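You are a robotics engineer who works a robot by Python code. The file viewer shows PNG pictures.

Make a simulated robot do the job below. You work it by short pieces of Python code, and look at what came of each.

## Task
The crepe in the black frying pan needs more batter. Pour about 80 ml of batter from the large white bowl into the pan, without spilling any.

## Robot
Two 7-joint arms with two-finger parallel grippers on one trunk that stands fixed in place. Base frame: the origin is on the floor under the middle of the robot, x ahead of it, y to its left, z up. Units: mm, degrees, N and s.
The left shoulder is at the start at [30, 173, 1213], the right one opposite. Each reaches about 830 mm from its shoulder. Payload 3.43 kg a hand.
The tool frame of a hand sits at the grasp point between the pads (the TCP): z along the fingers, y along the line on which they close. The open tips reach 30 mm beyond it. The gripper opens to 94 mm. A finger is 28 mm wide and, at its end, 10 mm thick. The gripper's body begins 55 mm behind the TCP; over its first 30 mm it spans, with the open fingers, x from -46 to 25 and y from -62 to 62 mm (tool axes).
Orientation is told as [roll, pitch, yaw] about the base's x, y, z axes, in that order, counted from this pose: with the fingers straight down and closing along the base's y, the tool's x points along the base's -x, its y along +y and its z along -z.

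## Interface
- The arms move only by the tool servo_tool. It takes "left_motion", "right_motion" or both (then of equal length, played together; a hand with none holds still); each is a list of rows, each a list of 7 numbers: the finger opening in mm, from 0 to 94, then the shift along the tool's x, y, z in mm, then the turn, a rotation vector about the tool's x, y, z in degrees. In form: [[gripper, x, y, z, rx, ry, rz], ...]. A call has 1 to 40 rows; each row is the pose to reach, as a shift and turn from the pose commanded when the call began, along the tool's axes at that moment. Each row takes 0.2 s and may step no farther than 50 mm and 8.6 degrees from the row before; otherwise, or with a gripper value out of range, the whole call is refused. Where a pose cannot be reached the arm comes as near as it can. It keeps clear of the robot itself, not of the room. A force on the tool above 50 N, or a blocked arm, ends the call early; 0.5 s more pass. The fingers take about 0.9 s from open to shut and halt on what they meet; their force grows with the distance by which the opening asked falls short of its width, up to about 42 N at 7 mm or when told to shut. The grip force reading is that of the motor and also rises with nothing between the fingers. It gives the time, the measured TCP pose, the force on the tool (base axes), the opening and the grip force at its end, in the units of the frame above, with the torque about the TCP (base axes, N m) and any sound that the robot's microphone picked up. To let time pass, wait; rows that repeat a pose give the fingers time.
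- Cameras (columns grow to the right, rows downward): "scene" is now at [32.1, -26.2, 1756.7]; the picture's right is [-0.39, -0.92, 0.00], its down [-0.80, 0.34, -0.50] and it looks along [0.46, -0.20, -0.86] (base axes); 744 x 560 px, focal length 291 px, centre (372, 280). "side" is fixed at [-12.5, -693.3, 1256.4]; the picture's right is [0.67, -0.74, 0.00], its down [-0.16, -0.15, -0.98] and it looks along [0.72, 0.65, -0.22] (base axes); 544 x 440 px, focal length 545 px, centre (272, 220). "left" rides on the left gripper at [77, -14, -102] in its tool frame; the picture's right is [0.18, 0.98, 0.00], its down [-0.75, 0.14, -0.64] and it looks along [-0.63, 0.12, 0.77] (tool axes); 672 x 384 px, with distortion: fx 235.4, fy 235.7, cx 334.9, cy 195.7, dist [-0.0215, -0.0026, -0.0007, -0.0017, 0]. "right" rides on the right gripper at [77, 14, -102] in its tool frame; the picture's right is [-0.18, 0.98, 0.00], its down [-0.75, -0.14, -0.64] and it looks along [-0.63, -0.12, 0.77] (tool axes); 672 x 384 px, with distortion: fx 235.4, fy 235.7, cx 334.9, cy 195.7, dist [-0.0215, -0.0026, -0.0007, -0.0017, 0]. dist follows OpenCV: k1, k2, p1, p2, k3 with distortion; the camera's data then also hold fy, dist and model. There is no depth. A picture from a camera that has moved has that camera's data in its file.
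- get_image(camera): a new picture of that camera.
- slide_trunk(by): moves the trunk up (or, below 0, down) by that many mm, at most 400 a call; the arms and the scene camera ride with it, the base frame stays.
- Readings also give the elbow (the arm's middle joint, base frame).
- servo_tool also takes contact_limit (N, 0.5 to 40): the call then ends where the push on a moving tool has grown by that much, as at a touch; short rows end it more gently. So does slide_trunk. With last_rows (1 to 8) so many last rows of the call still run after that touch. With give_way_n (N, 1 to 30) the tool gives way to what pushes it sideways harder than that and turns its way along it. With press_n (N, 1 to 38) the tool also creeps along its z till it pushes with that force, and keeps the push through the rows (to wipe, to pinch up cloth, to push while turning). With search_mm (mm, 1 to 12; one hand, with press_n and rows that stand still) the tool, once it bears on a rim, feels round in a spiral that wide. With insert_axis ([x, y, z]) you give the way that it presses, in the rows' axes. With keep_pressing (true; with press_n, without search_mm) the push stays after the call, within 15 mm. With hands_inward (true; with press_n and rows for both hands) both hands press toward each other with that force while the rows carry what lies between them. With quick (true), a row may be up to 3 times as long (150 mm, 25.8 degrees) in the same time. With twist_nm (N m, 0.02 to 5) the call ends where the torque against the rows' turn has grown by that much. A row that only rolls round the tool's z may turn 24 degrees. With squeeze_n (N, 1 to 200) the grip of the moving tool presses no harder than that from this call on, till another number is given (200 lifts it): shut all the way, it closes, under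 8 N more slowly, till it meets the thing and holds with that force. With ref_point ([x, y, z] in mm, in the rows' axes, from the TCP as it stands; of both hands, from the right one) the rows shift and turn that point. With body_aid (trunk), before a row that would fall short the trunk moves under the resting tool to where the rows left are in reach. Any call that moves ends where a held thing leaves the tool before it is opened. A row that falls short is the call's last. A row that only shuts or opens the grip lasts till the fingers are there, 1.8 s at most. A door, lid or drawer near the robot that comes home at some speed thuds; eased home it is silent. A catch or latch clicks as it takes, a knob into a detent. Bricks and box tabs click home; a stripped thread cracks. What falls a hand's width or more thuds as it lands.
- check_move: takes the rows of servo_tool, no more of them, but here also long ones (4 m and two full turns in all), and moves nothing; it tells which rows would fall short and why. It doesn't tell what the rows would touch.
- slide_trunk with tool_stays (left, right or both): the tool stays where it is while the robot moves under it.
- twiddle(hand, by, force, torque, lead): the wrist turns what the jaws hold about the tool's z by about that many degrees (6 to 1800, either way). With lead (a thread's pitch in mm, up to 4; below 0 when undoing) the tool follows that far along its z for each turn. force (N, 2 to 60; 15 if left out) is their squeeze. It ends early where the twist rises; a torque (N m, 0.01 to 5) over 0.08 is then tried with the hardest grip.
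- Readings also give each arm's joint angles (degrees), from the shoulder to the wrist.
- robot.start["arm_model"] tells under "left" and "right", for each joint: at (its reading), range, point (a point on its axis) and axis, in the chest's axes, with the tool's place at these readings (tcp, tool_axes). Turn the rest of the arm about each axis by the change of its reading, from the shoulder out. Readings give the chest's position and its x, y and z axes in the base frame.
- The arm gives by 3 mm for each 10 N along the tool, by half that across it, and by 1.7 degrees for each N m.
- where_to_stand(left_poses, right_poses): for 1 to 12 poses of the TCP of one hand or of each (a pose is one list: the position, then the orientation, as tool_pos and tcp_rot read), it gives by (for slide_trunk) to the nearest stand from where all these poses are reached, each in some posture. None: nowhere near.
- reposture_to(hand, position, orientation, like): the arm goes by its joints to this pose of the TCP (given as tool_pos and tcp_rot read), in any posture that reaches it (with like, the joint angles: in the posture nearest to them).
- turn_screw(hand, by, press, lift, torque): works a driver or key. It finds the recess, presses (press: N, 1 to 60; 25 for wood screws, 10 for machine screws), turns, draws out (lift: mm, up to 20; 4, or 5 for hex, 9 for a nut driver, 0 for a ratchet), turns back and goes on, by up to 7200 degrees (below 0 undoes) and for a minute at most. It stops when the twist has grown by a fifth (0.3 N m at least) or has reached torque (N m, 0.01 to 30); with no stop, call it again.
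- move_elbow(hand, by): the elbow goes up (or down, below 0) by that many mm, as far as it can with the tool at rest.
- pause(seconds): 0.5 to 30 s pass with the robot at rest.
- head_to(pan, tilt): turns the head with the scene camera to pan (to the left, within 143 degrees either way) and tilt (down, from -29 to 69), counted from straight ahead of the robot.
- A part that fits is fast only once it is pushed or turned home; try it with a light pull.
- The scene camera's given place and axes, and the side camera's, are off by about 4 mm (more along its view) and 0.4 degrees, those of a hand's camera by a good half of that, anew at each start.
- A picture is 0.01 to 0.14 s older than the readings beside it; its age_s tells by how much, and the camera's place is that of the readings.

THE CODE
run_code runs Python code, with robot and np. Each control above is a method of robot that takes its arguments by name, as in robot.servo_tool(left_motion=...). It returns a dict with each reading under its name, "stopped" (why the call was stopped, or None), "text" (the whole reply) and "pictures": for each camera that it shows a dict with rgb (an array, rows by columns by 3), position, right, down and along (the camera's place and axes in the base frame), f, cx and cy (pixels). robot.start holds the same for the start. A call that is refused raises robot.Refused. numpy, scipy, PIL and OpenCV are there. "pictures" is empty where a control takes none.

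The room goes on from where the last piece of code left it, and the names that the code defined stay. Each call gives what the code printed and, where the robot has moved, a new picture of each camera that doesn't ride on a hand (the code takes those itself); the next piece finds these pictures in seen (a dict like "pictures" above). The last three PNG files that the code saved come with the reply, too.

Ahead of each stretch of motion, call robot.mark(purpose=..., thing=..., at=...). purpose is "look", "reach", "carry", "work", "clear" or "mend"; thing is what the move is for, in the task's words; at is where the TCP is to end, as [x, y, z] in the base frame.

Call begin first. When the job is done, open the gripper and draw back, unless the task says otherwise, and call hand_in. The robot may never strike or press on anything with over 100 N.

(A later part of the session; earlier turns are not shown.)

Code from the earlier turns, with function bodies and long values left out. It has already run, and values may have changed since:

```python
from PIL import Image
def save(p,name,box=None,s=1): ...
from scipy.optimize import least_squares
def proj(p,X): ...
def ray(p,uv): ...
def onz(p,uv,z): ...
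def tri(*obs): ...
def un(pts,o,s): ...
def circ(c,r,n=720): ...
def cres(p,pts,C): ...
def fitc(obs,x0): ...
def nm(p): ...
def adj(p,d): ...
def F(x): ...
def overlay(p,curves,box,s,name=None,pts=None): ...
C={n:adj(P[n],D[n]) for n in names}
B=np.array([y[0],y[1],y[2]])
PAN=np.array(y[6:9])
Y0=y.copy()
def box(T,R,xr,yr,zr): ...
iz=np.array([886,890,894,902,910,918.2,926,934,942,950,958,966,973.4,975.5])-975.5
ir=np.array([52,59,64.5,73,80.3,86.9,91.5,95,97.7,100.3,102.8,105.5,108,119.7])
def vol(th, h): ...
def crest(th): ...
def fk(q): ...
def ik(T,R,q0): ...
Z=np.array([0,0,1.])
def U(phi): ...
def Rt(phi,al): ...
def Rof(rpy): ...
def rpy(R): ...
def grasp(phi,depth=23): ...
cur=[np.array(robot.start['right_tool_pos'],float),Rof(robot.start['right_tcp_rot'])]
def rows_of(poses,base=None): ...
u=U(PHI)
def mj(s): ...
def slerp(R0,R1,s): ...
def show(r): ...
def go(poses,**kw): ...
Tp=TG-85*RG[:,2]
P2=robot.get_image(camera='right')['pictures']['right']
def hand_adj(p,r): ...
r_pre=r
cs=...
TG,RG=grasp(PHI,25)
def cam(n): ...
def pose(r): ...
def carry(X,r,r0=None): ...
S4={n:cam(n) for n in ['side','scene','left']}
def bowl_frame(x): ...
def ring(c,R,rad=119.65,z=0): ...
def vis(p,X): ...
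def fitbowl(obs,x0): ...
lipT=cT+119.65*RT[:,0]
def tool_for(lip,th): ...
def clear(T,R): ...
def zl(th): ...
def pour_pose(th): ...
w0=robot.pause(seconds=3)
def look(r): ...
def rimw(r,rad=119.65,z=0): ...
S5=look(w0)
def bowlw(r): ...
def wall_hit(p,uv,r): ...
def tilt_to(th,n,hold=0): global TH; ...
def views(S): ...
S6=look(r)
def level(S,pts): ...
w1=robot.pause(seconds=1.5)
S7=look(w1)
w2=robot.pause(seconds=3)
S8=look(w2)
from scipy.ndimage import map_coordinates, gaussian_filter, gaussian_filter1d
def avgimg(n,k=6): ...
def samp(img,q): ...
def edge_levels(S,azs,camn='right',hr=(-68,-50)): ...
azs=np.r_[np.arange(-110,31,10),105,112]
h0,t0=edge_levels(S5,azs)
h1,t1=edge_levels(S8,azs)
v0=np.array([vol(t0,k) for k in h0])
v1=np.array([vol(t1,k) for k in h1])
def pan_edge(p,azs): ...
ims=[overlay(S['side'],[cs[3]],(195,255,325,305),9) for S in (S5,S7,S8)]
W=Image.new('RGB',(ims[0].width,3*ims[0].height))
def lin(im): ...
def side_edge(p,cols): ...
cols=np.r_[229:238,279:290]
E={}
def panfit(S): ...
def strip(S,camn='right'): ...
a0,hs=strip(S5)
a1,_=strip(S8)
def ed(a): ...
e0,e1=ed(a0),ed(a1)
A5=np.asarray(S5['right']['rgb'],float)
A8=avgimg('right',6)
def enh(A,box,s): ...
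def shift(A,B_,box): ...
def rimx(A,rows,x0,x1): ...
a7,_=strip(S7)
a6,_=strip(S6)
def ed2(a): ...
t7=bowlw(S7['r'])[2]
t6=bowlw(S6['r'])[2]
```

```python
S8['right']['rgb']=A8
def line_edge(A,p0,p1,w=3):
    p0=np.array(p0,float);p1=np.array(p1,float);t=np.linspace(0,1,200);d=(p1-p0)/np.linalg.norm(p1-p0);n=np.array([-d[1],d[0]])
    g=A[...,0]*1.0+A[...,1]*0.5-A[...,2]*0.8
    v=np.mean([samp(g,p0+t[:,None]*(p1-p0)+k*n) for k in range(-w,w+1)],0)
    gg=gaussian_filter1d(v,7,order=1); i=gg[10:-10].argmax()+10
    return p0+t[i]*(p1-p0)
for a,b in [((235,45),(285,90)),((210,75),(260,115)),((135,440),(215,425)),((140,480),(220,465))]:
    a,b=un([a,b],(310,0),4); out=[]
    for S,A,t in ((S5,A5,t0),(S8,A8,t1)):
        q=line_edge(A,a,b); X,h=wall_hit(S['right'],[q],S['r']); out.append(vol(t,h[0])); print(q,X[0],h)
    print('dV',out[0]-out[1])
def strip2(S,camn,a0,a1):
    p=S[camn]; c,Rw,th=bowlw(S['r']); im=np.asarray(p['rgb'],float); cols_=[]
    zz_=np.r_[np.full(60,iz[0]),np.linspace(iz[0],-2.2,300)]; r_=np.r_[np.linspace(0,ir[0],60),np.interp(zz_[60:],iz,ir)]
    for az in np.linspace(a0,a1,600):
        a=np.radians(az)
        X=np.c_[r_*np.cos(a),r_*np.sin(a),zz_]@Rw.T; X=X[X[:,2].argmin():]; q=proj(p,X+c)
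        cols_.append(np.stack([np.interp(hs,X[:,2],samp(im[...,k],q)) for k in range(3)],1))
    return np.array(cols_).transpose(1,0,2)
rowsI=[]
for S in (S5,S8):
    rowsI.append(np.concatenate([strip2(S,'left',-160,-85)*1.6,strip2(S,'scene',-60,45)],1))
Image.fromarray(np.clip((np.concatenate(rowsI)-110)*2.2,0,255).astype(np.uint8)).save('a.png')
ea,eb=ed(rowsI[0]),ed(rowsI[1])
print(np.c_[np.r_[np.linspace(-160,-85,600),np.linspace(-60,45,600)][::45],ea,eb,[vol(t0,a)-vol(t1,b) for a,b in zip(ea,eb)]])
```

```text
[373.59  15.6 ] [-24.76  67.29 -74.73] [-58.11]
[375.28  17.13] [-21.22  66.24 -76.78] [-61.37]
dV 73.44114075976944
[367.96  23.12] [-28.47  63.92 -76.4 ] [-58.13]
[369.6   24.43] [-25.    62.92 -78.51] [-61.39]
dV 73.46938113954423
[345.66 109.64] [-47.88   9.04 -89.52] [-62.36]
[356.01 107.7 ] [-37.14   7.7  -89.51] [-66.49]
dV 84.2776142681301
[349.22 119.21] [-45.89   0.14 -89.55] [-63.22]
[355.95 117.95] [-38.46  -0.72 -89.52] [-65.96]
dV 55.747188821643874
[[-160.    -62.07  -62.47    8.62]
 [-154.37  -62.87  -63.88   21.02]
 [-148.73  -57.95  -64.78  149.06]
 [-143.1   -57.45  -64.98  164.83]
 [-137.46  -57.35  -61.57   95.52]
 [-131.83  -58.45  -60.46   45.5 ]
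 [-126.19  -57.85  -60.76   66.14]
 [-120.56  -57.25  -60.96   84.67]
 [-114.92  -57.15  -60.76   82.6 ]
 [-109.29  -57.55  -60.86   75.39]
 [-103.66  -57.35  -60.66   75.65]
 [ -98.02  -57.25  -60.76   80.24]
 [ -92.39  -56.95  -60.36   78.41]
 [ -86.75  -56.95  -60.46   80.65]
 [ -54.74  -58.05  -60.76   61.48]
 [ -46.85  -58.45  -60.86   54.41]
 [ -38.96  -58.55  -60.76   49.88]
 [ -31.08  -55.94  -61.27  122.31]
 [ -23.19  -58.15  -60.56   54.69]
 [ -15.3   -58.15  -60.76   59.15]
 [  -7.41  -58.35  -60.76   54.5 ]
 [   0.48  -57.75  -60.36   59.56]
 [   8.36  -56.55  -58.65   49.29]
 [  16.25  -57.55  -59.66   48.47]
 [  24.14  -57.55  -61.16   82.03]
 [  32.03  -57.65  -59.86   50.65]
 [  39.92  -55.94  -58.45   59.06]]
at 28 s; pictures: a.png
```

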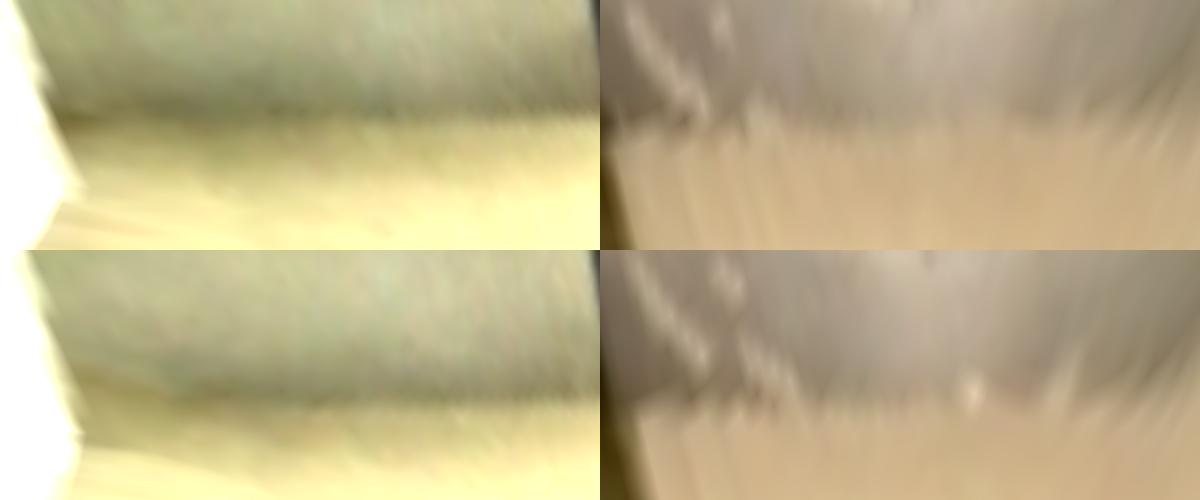

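```python
azs_s=np.arange(5,53,2)
s_0,s_1=E['S5'].mean(),E['S8'].mean()
c_0,c_1=[pan_edge(S['scene'],azs_s)[:,2].mean() for S in (S5,S8)]
def metric():
    a=(side_edge(cam('side'),cols).mean()-s_0)/(s_1-s_0)
    b=(pan_edge(cam('scene'),azs_s)[:,2].mean()-c_0)/(c_1-c_0)
    return np.array([a,b])
print([metric() for _ in range(3)])
robot.mark(purpose='work',thing='batter from the large white bowl into the pan',at=[float(v) for v in pour_pose(33.2)[0]])
r=tilt_to(33.2,13); print(r['time'],bowlw(r)[2],r['stopped'])
try:
    for k in range(6):
        m=metric(); print(k,r['time'],round(bowlw(r)[2],2),m,r.get('right_mean force'),r['right_torque'])
        if m.mean()>1.14 and k>0: break
        if k==3 and m.mean()<1.09: r=tilt_to(33.45,3)
        else: r=robot.pause(seconds=0.7)
finally:
    r=tilt_to(24,8)
w3=robot.pause(seconds=3); show(w3)
print([metric() for _ in range(3)])
S9=look(w3); views(S9)
t2=bowlw(w3)[2]; e2=ed(strip(S9)[0])
print(t2,np.array([vol(t0,a)-vol(t2,b) for a,b in zip(e0,e2)])); print(panfit(S9))
```

```text
[array([1., 1.]), array([1., 1.]), array([1., 1.])]
30.6 32.94135966510413 None
0 30.6 32.94 [-0.64 -0.71] None [-0.42, 0.35, 0.05]
1 31.7 33.34 [0.42 0.23] [0.03, -0.11, -5.29] [-0.37, 0.32, 0.01]
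2 32.8 33.34 [0.6  0.42] [-0.12, -0.02, -4.78] [-0.4, 0.33, -0.01]
3 34.0 33.34 [0.75 0.6 ] [-0.12, 0.05, -5.71] [-0.39, 0.33, 0.04]
4 35.0 33.34 [0.86 0.71] None [-0.34, 0.31, 0.01]
5 36.1 33.34 [0.91 0.72] [-0.11, -0.18, -5.14] [-0.39, 0.32, -0.03]
{'stopped': None, 'time': 42.4, 'right_tool_pos': [564.9, -186.9, 1090.8], 'right_tcp_rot': [5.3, -0.4, -39.6], 'right_ft_force': [-0.4, 0.9, -3.8], 'right_mean force': [0.05, 0.05, -5.02], 'right_torque': [-0.4, 0.3, -0.03], 'right_width': 14.2, 'right_grip_force': 37.8, 'right_joint angles': [-13.7, 45.3, -22.3, 77.8, -0.5, 54.8, 37.4], 'right_elbow': [275.6, -198.1, 1422.0], 'chest position': [0.0, -0.3, 1212.3]}
[array([1.96, 1.58]), array([1.95, 1.57]), array([1.96, 1.58])]
24.341812742217247 [125.44 125.91 134.88 137.25 138.27 131.36 133.99 136.13 133.5  131.12 135.13 134.88 134.63 136.48 131.77 133.87 164.78 133.87 136.22 136.22 134.12 136.48
 132.02  57.71 123.55 132.27 132.52 128.04]
[893.95  91.45]
at 42 s; pictures: scene, side, a.png, b.png, c.png
```

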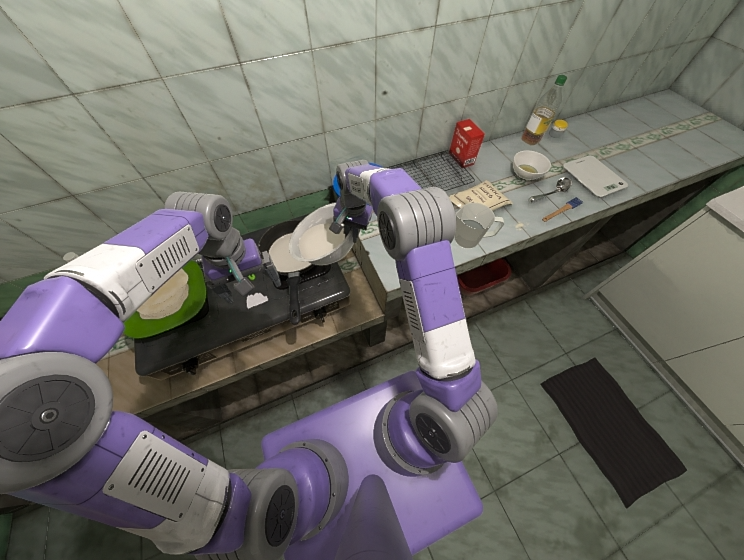

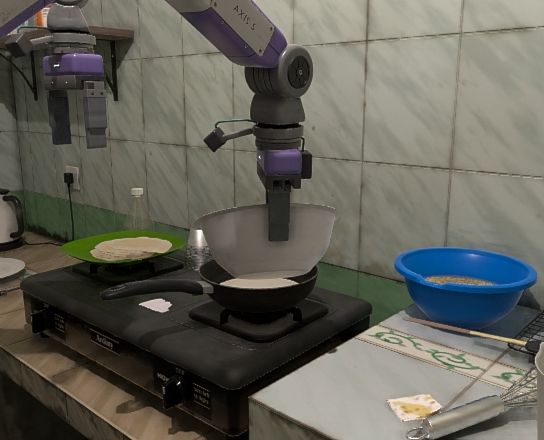

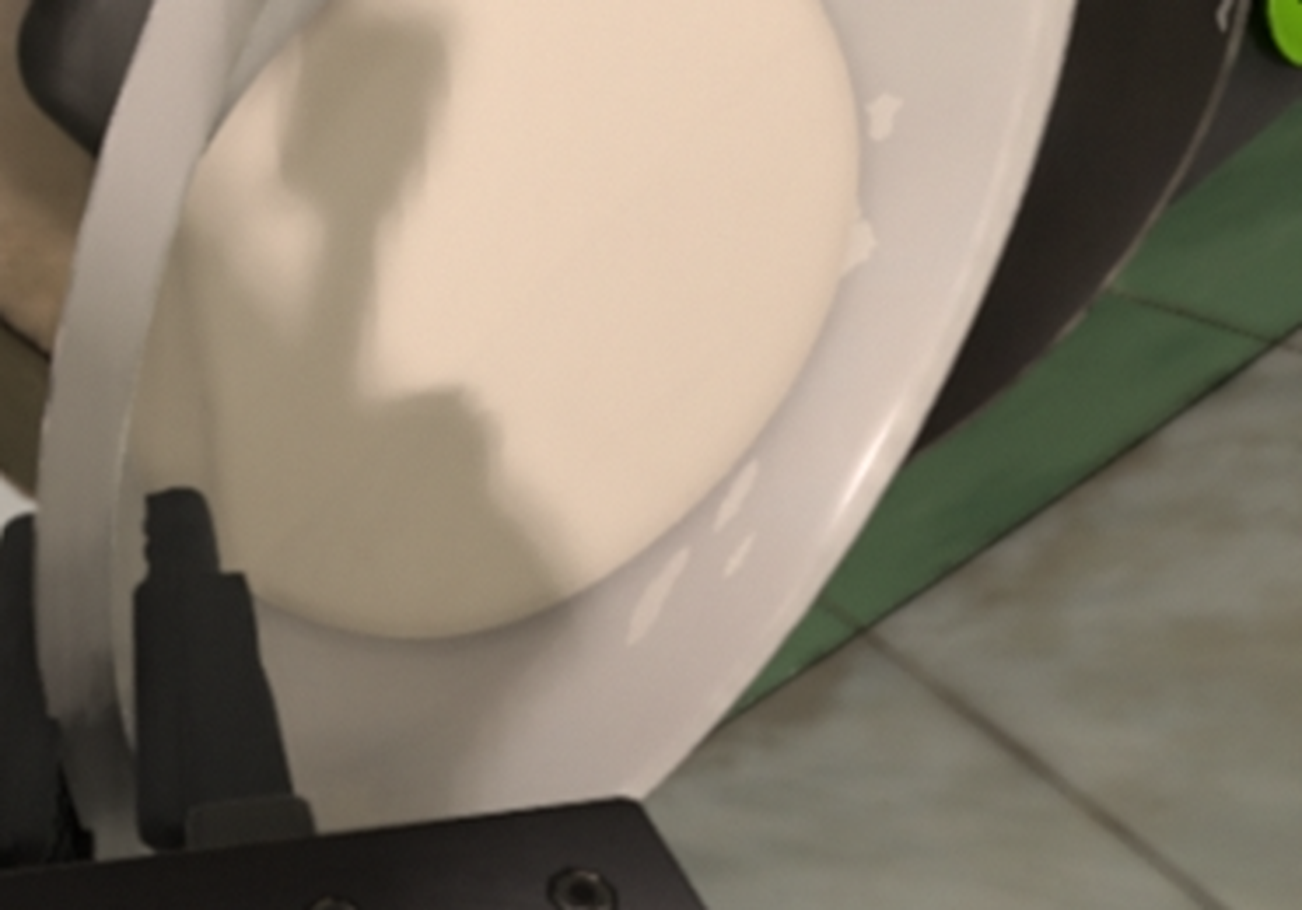

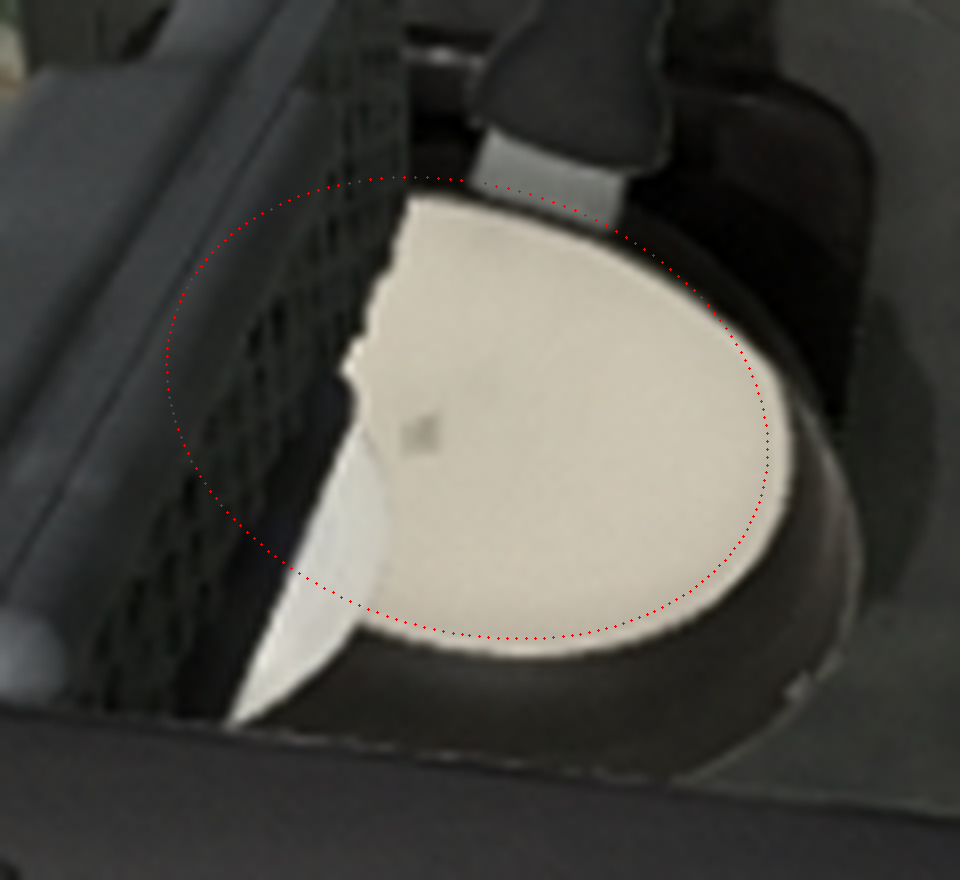

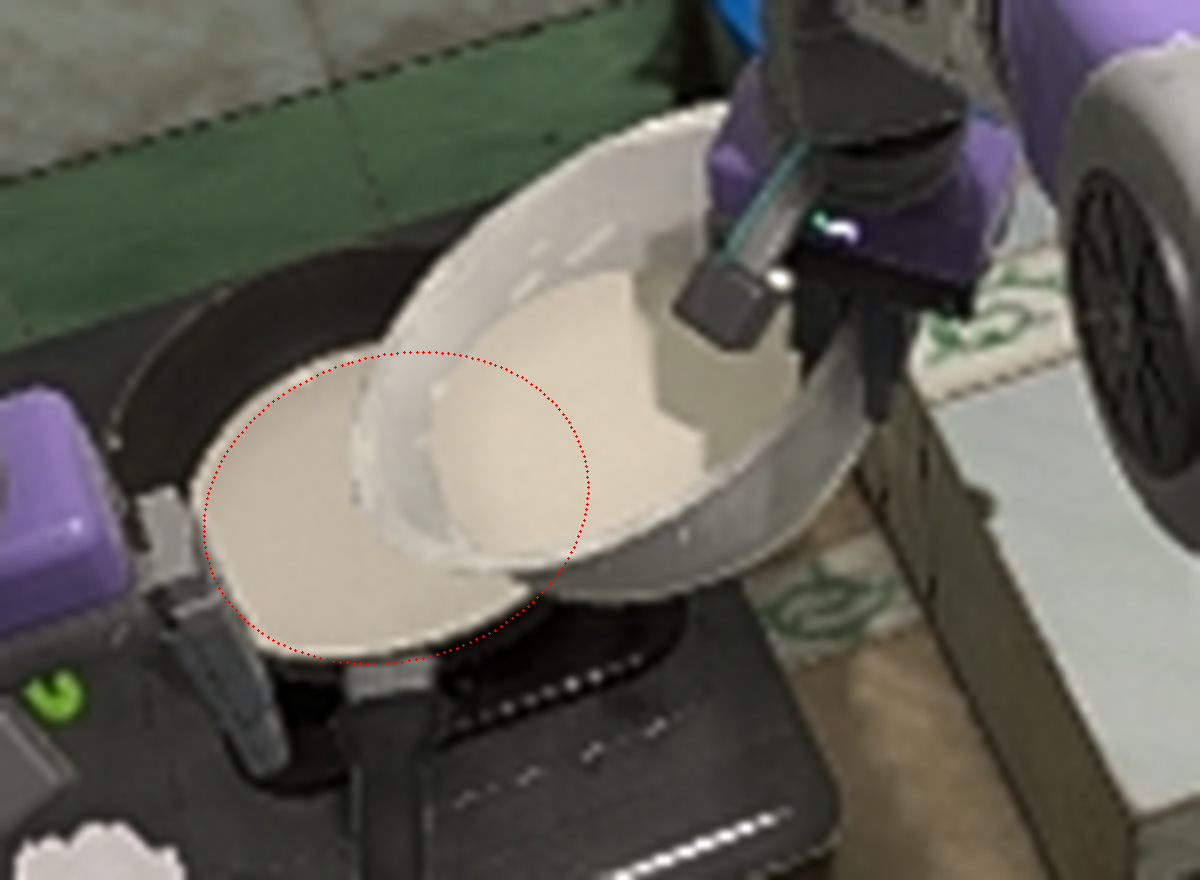

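```python
T0,R0=cur; L0=T0+R0@lipT
LH=B+119.65*u
T1,R1=tool_for(LH+10*Z,0)
n=22; ps=[]
for i in range(1,n+1):
    a=mj(min(1,i/12)); s=mj(np.clip((i-3)/16,0,1)); dn=mj(np.clip((i-12)/10,0,1))
    R=slerp(R0,R1,a); L=L0+(LH-L0)*s; zt=zl(24*(1-a)); L[2]=zt+(LH[2]+10-zt)*dn
    ps.append((0,L-R@lipT,R))
print([tuple(map(float,clear(p[1],p[2])[::2])) for p in ps])
assert min(clear(p[1],p[2])[0] for p in ps)>15
robot.mark(purpose='carry',thing='large white bowl',at=[float(v) for v in T1-11*Z])
r=go(ps); show(r)
r=go([(0,T1-d*Z,R1) for d in (3,6,8.5,10.5,12,13)],contact_limit=5); show(r); r_set=r
S10=look(r)
overlay(S10['right'],[cs[0],cs[1]],(0,0,672,384),2,'a.png')
overlay(S10['side'],cs,(90,230,470,400),3.6,'b.png')
overlay(S10['left'],cs,(0,50,340,250),4,'c.png')
print(metric())
```

```text
[(20.2, 956.7), (20.5, 957.1), (21.3, 957.9), (22.3, 959.2), (23.8, 961.0), (26.2, 963.3), (29.7, 965.9), (35.4, 968.5), (43.8, 970.7), (55.2, 972.2), (69.9, 972.9), (85.9, 973.0), (101.5, 972.3), (113.7, 968.4), (121.9, 960.0), (125.5, 947.8), (126.0, 933.2), (121.0, 918.7), (114.5, 906.4), (110.4, 898.1), (108.7, 894.1), (108.4, 893.5)]
{'stopped': None, 'time': 47.0, 'right_tool_pos': [538.8, -400.8, 969.2], 'right_tcp_rot': [29.7, -0.5, -39.6], 'right_ft_force': [-0.6, -0.2, -5.6], 'right_torque': [-0.39, 0.31, 0.0], 'right_width': 14.2, 'right_grip_force': 37.7, 'right_joint angles': [34.5, 50.2, -0.7, 73.3, 19.9, 44.5, -11.5], 'right_elbow': [252.6, -377.5, 1328.7], "right joints allow a turn about the tool's z of": [200.0, -200.0], 'chest position': [0.0, -0.4, 1212.3]}
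{'stopped': None, 'time': 48.5, 'right_tool_pos': [539.8, -401.1, 958.0], 'right_tcp_rot': [30.1, -0.4, -39.8], 'right_ft_force': [0.9, -0.8, -2.6], 'right_torque': [-0.17, 0.28, -0.01], 'right_width': 14.2, 'right_grip_force': 37.3, 'right_joint angles': [35.1, 51.9, -0.2, 72.5, 20.4, 43.7, -12.4], 'right_elbow': [257.5, -381.5, 1321.1], "right joints allow a turn about the tool's z of": [200.0, -200.0], 'chest position': [-0.2, -0.5, 1212.4]}
[1.53 1.55]
at 49 s; pictures: scene, side, a.png, b.png, c.png
```

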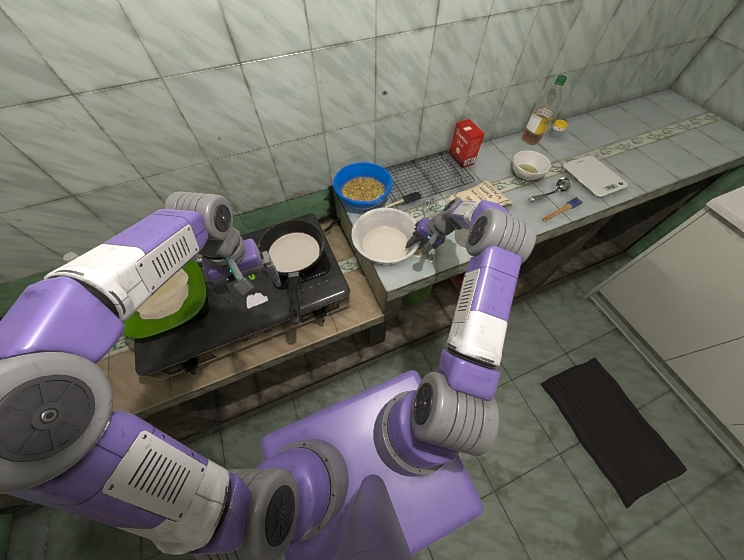

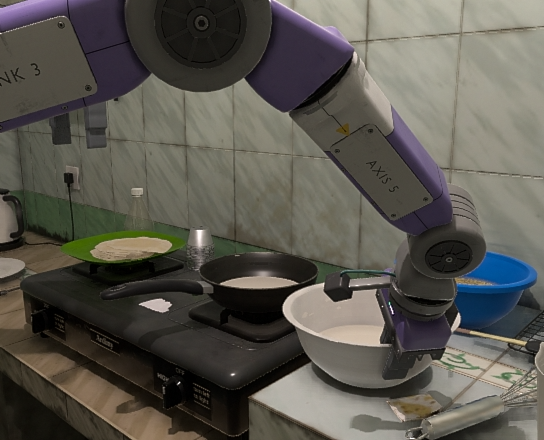

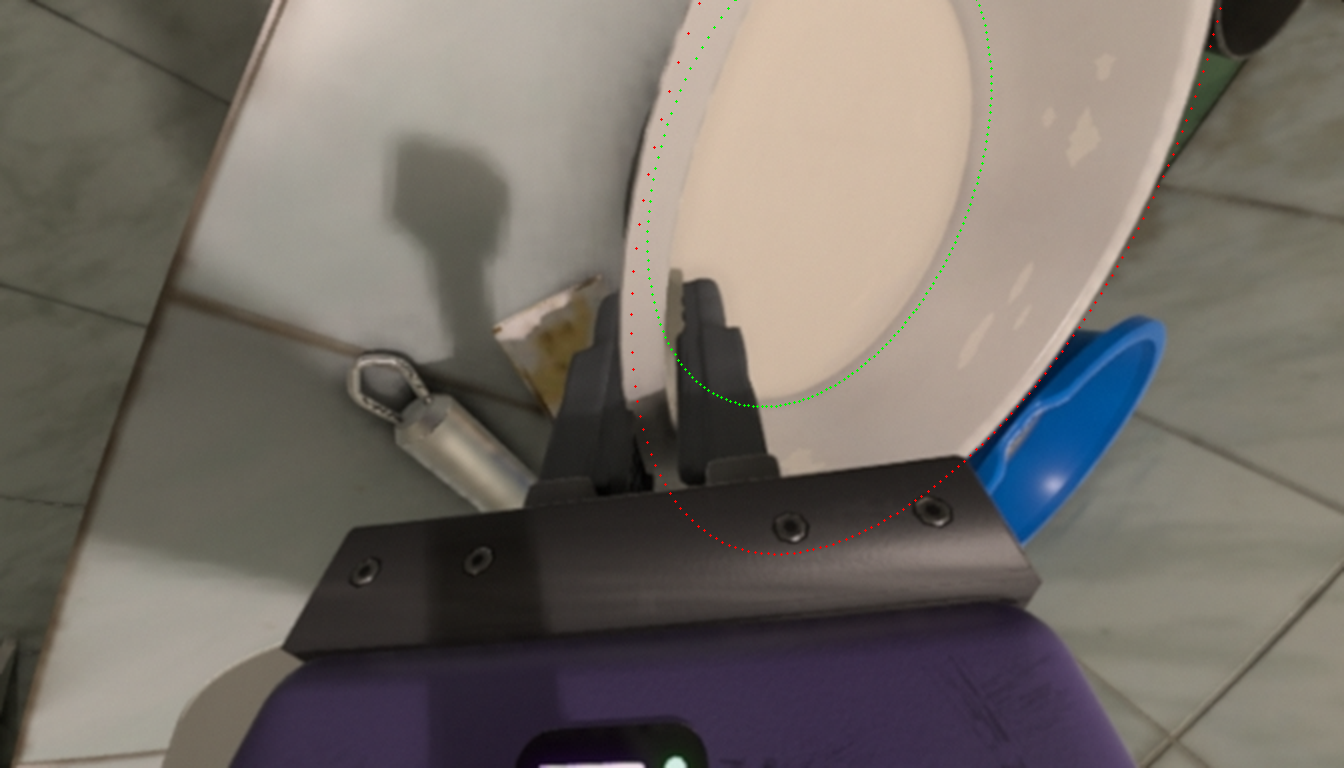

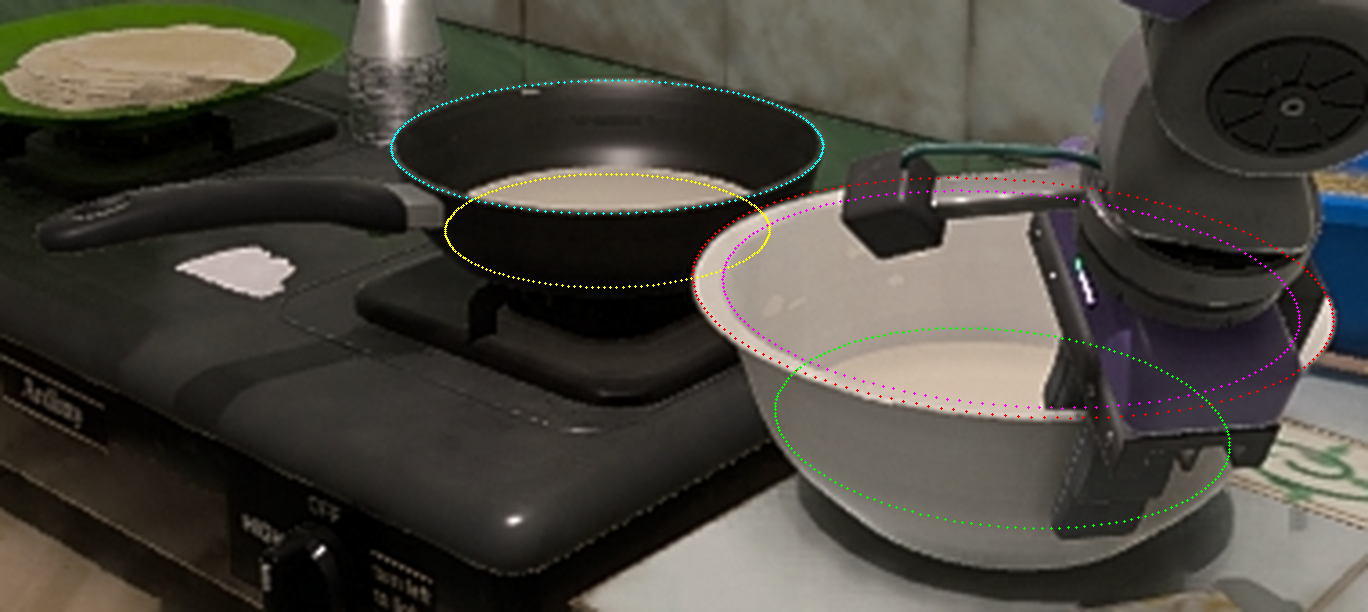

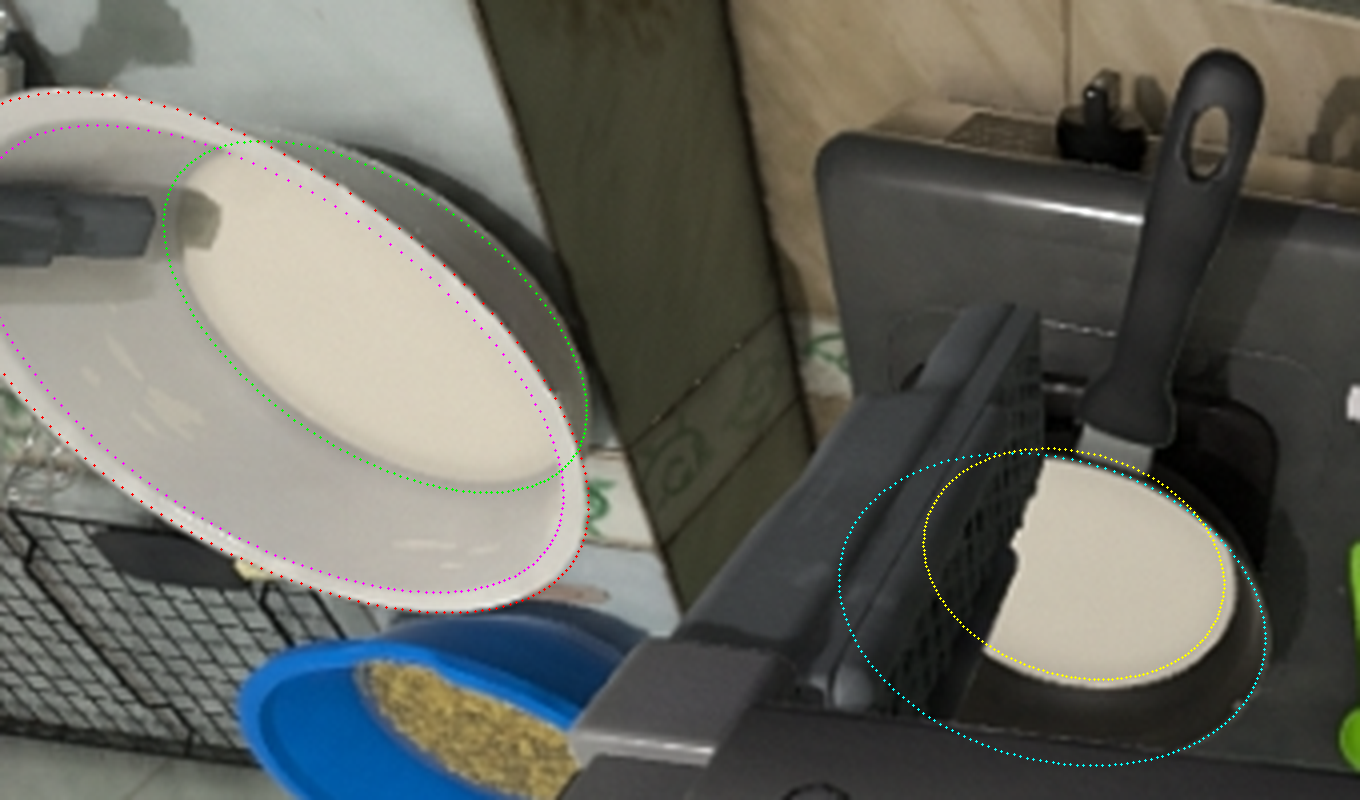

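```python
T0,R0=cur[0].copy(),cur[1].copy()
robot.mark(purpose='clear',thing='large white bowl',at=[float(v) for v in Tp])
ps=[(20,T0-0.7*Z,R0),(44,T0-0.7*Z,R0)]; n=7
ps+=[(44,T0+(Tp-T0)*mj(i/n),slerp(R0,RG,mj(i/n))) for i in range(1,n+1)]
r=go(ps); show(r)
S11=look(r)
for n_ in ['right','left','side','scene']: S11[n_]['rgb']=avgimg(n_,3)
overlay(S11['right'],[cs[0],cs[1]],(300,0,600,230),4,'a.png')
overlay(hand_adj(P2,r_pre),[cs[0],cs[1]],(300,0,600,230),4,'b.png')
overlay(S11['side'],cs,(90,230,470,400),3.6,'c.png')
print(metric(),panfit(S11))
```

```text
{'stopped': None, 'time': 51.3, 'right_tool_pos': [510.2, -432.0, 1030.7], 'right_tcp_rot': [28.6, 0.0, -39.9], 'right_ft_force': [-0.1, 0.1, 0.0], 'right_torque': [-0.01, 0.02, 0.0], 'right_width': 44.0, 'right_grip_force': 0.2, 'right_joint angles': [35.6, 41.8, -2.3, 75.4, 18.4, 51.3, -10.5], 'right_elbow': [226.3, -382.8, 1368.3], "right joints allow a turn about the tool's z of": [200.0, -200.0], 'chest position': [-0.2, 0.7, 1212.7]}
[1.54 1.57] [891.31  93.67]
at 51 s; pictures: scene, side, a.png, b.png, c.png
```

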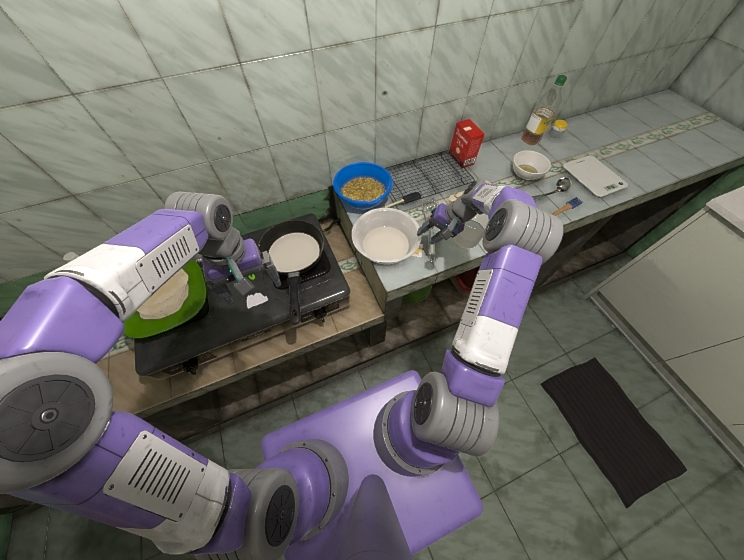

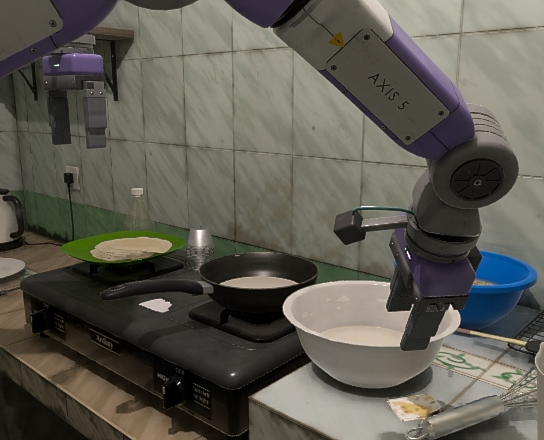

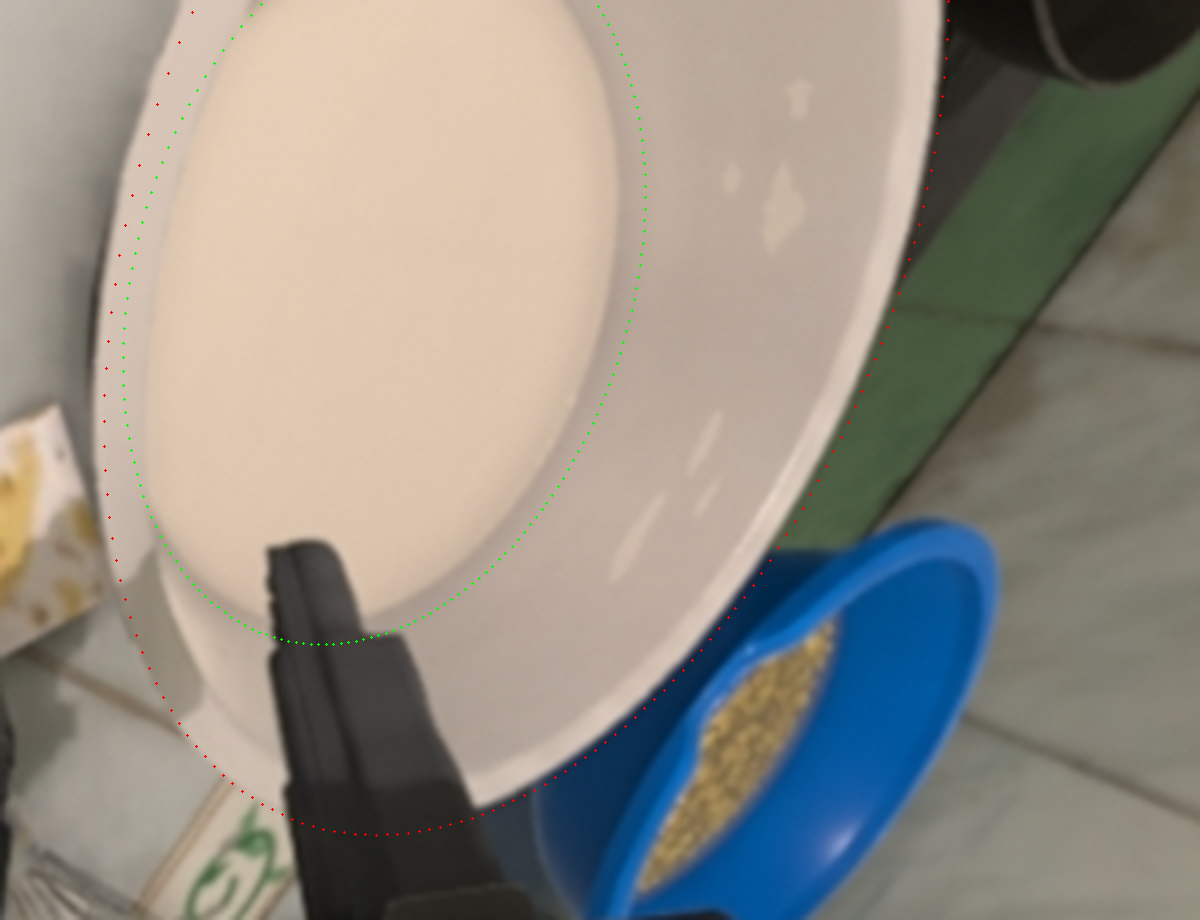

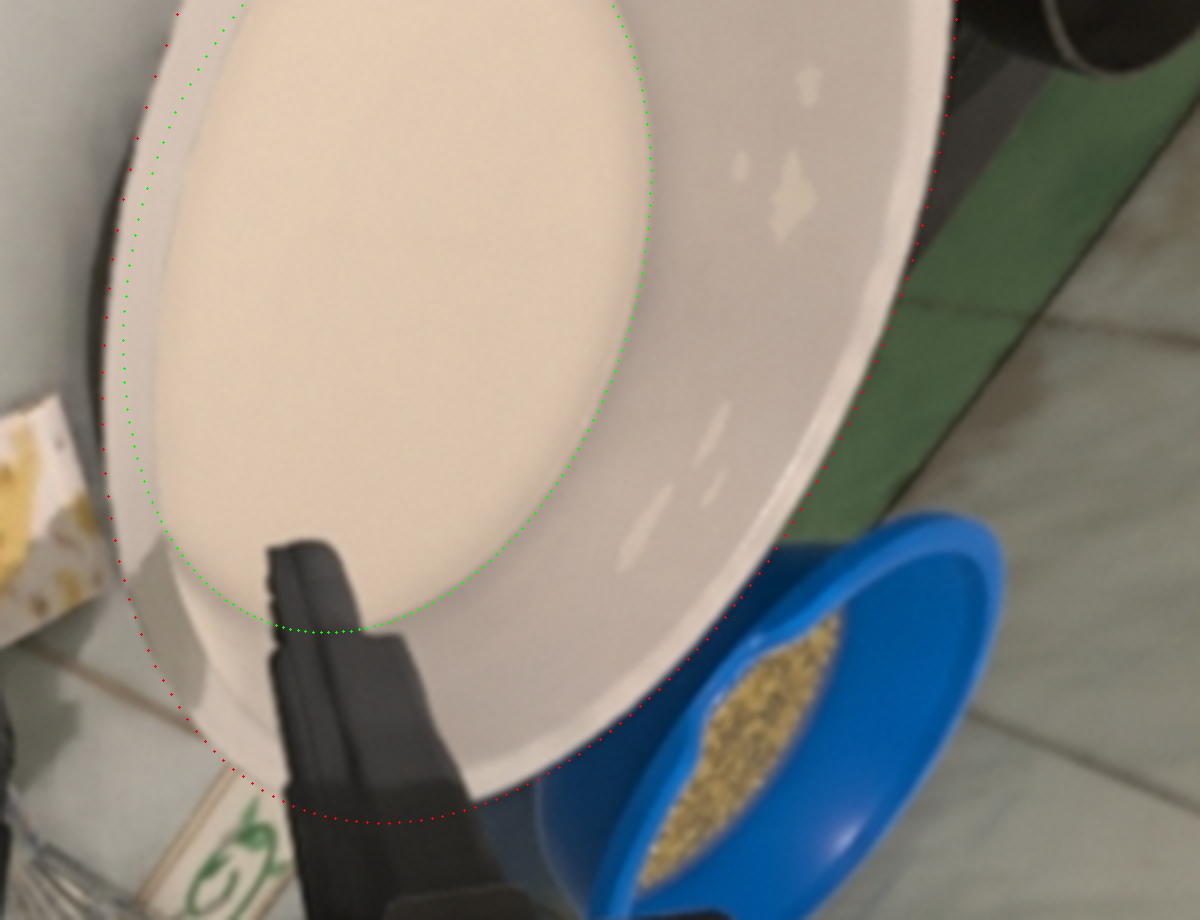

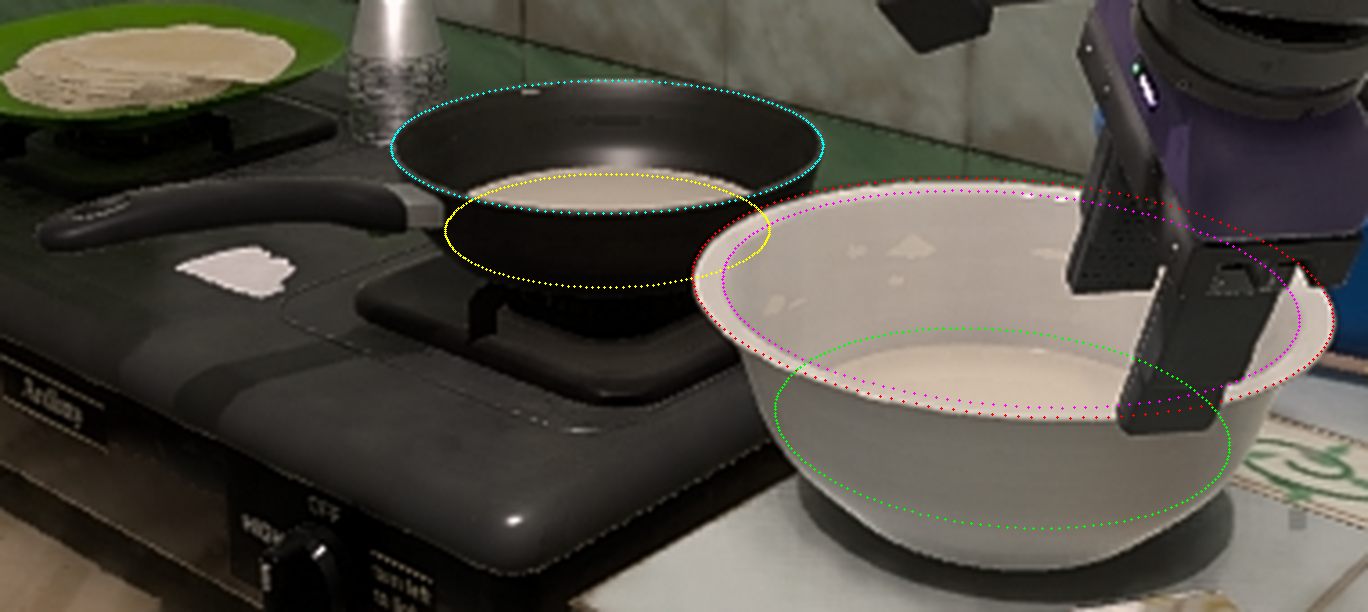

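```python
def feat(A): A=np.asarray(A,float); return A[...,0]*1.0+A[...,1]*0.5-A[...,2]*0.8
def bowl_level(p,c,azs):
    g=feat(p['rgb']); z=np.linspace(-47,-73,261); r_=np.interp(z,iz,ir); out=[]
    for az in azs:
        v=np.mean([samp(g,proj(p,c+np.c_[r_*np.cos(a),r_*np.sin(a),z])) for a in np.radians(az+np.linspace(-4,4,11))],0)
        gg=gaussian_filter1d(v,8,order=1); out.append(z[gg[20:-20].argmax()+20])
    return np.array(out)
def rim_pts(p,c,azs):
    g=np.asarray(p['rgb'],float)[...,0]; rs=np.linspace(113,128,151); out=[]
    for az in azs:
        v=np.mean([samp(g,proj(p,c+np.c_[rs*np.cos(a),rs*np.sin(a),0*rs])) for a in np.radians(az+np.linspace(-2,2,7))],0)
        gg=-gaussian_filter1d(v,8,order=1); out.append(rs[gg.argmax()])
    return np.array(out)
P2a=hand_adj(P2,r_pre)
for n_,p0,az in (('right',P2a,np.arange(-10,70,10)),('side',C['side'],np.arange(10,81,10)),('left',C['left'],np.arange(-90,10,10)),('scene',C['scene'],np.arange(-60,50,10))):
    dr=rim_pts(S11[n_],B,az)-rim_pts(p0,B,az); print(n_,'rim shift',dr)
    A_=np.c_[np.cos(np.radians(az)),np.sin(np.radians(az))]; d=np.linalg.lstsq(A_,dr,rcond=None)[0]
    z0=bowl_level(p0,B,az); z1=bowl_level(S11[n_],B+np.r_[d,0],az)
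    print('   d',d,'z0',z0.mean().round(2),'dz',z0-z1,'dV',round(vol(0,np.median(z0))-vol(0,np.median(z0)-np.median(z0-z1)),1))
save(S11['side'],'a.png',(90,245,330,335),5.6)
save(S11['left'],'b.png',(230,50,350,200),7)
save(S11['scene'],'c.png',(245,210,355,335),8)
```

```text
right rim shift [-1.3 -1.1 -0.8 -1.  -0.8 -1.2 -1.2 -1.2]
   d [-1.02 -0.54] z0 -57.96 dz [5.1 5.2 5.  5.  5.1 5.  5.  4.9] dV 111.3
side rim shift [ 5.6 -1.7 -2.8 -2.4 -3.2 -2.9 -2.3 -2.4]
   d [ 1.75 -4.25] z0 -57.19 dz [5.6 5.1 5.3 5.3 5.  4.6 4.2 3.9] dV 115.1
left rim shift [-0.1  0.9  1.4  0.9  0.6  0.2 -7.6 -0.3 -0.3 -0.4]
   d [-1.67 -0.85] z0 -56.73 dz [3.9 4.  3.2 3.5 3.7 4.3 4.2 4.1 3.5 3.6] dV 87.5
scene rim shift [ 0.4  2.4 -0.2  0.1 -4.9 -0.7 -0.9 -2.5 -2.4 -3.  -2.9]
   d [-2.01 -2.3 ] z0 -57.16 dz [2.9 3.8 3.7 5.  5.5 5.  4.3 4.4 5.  4.6 5.1] dV 104.7
at 51 s; pictures: a.png, b.png, c.png
```

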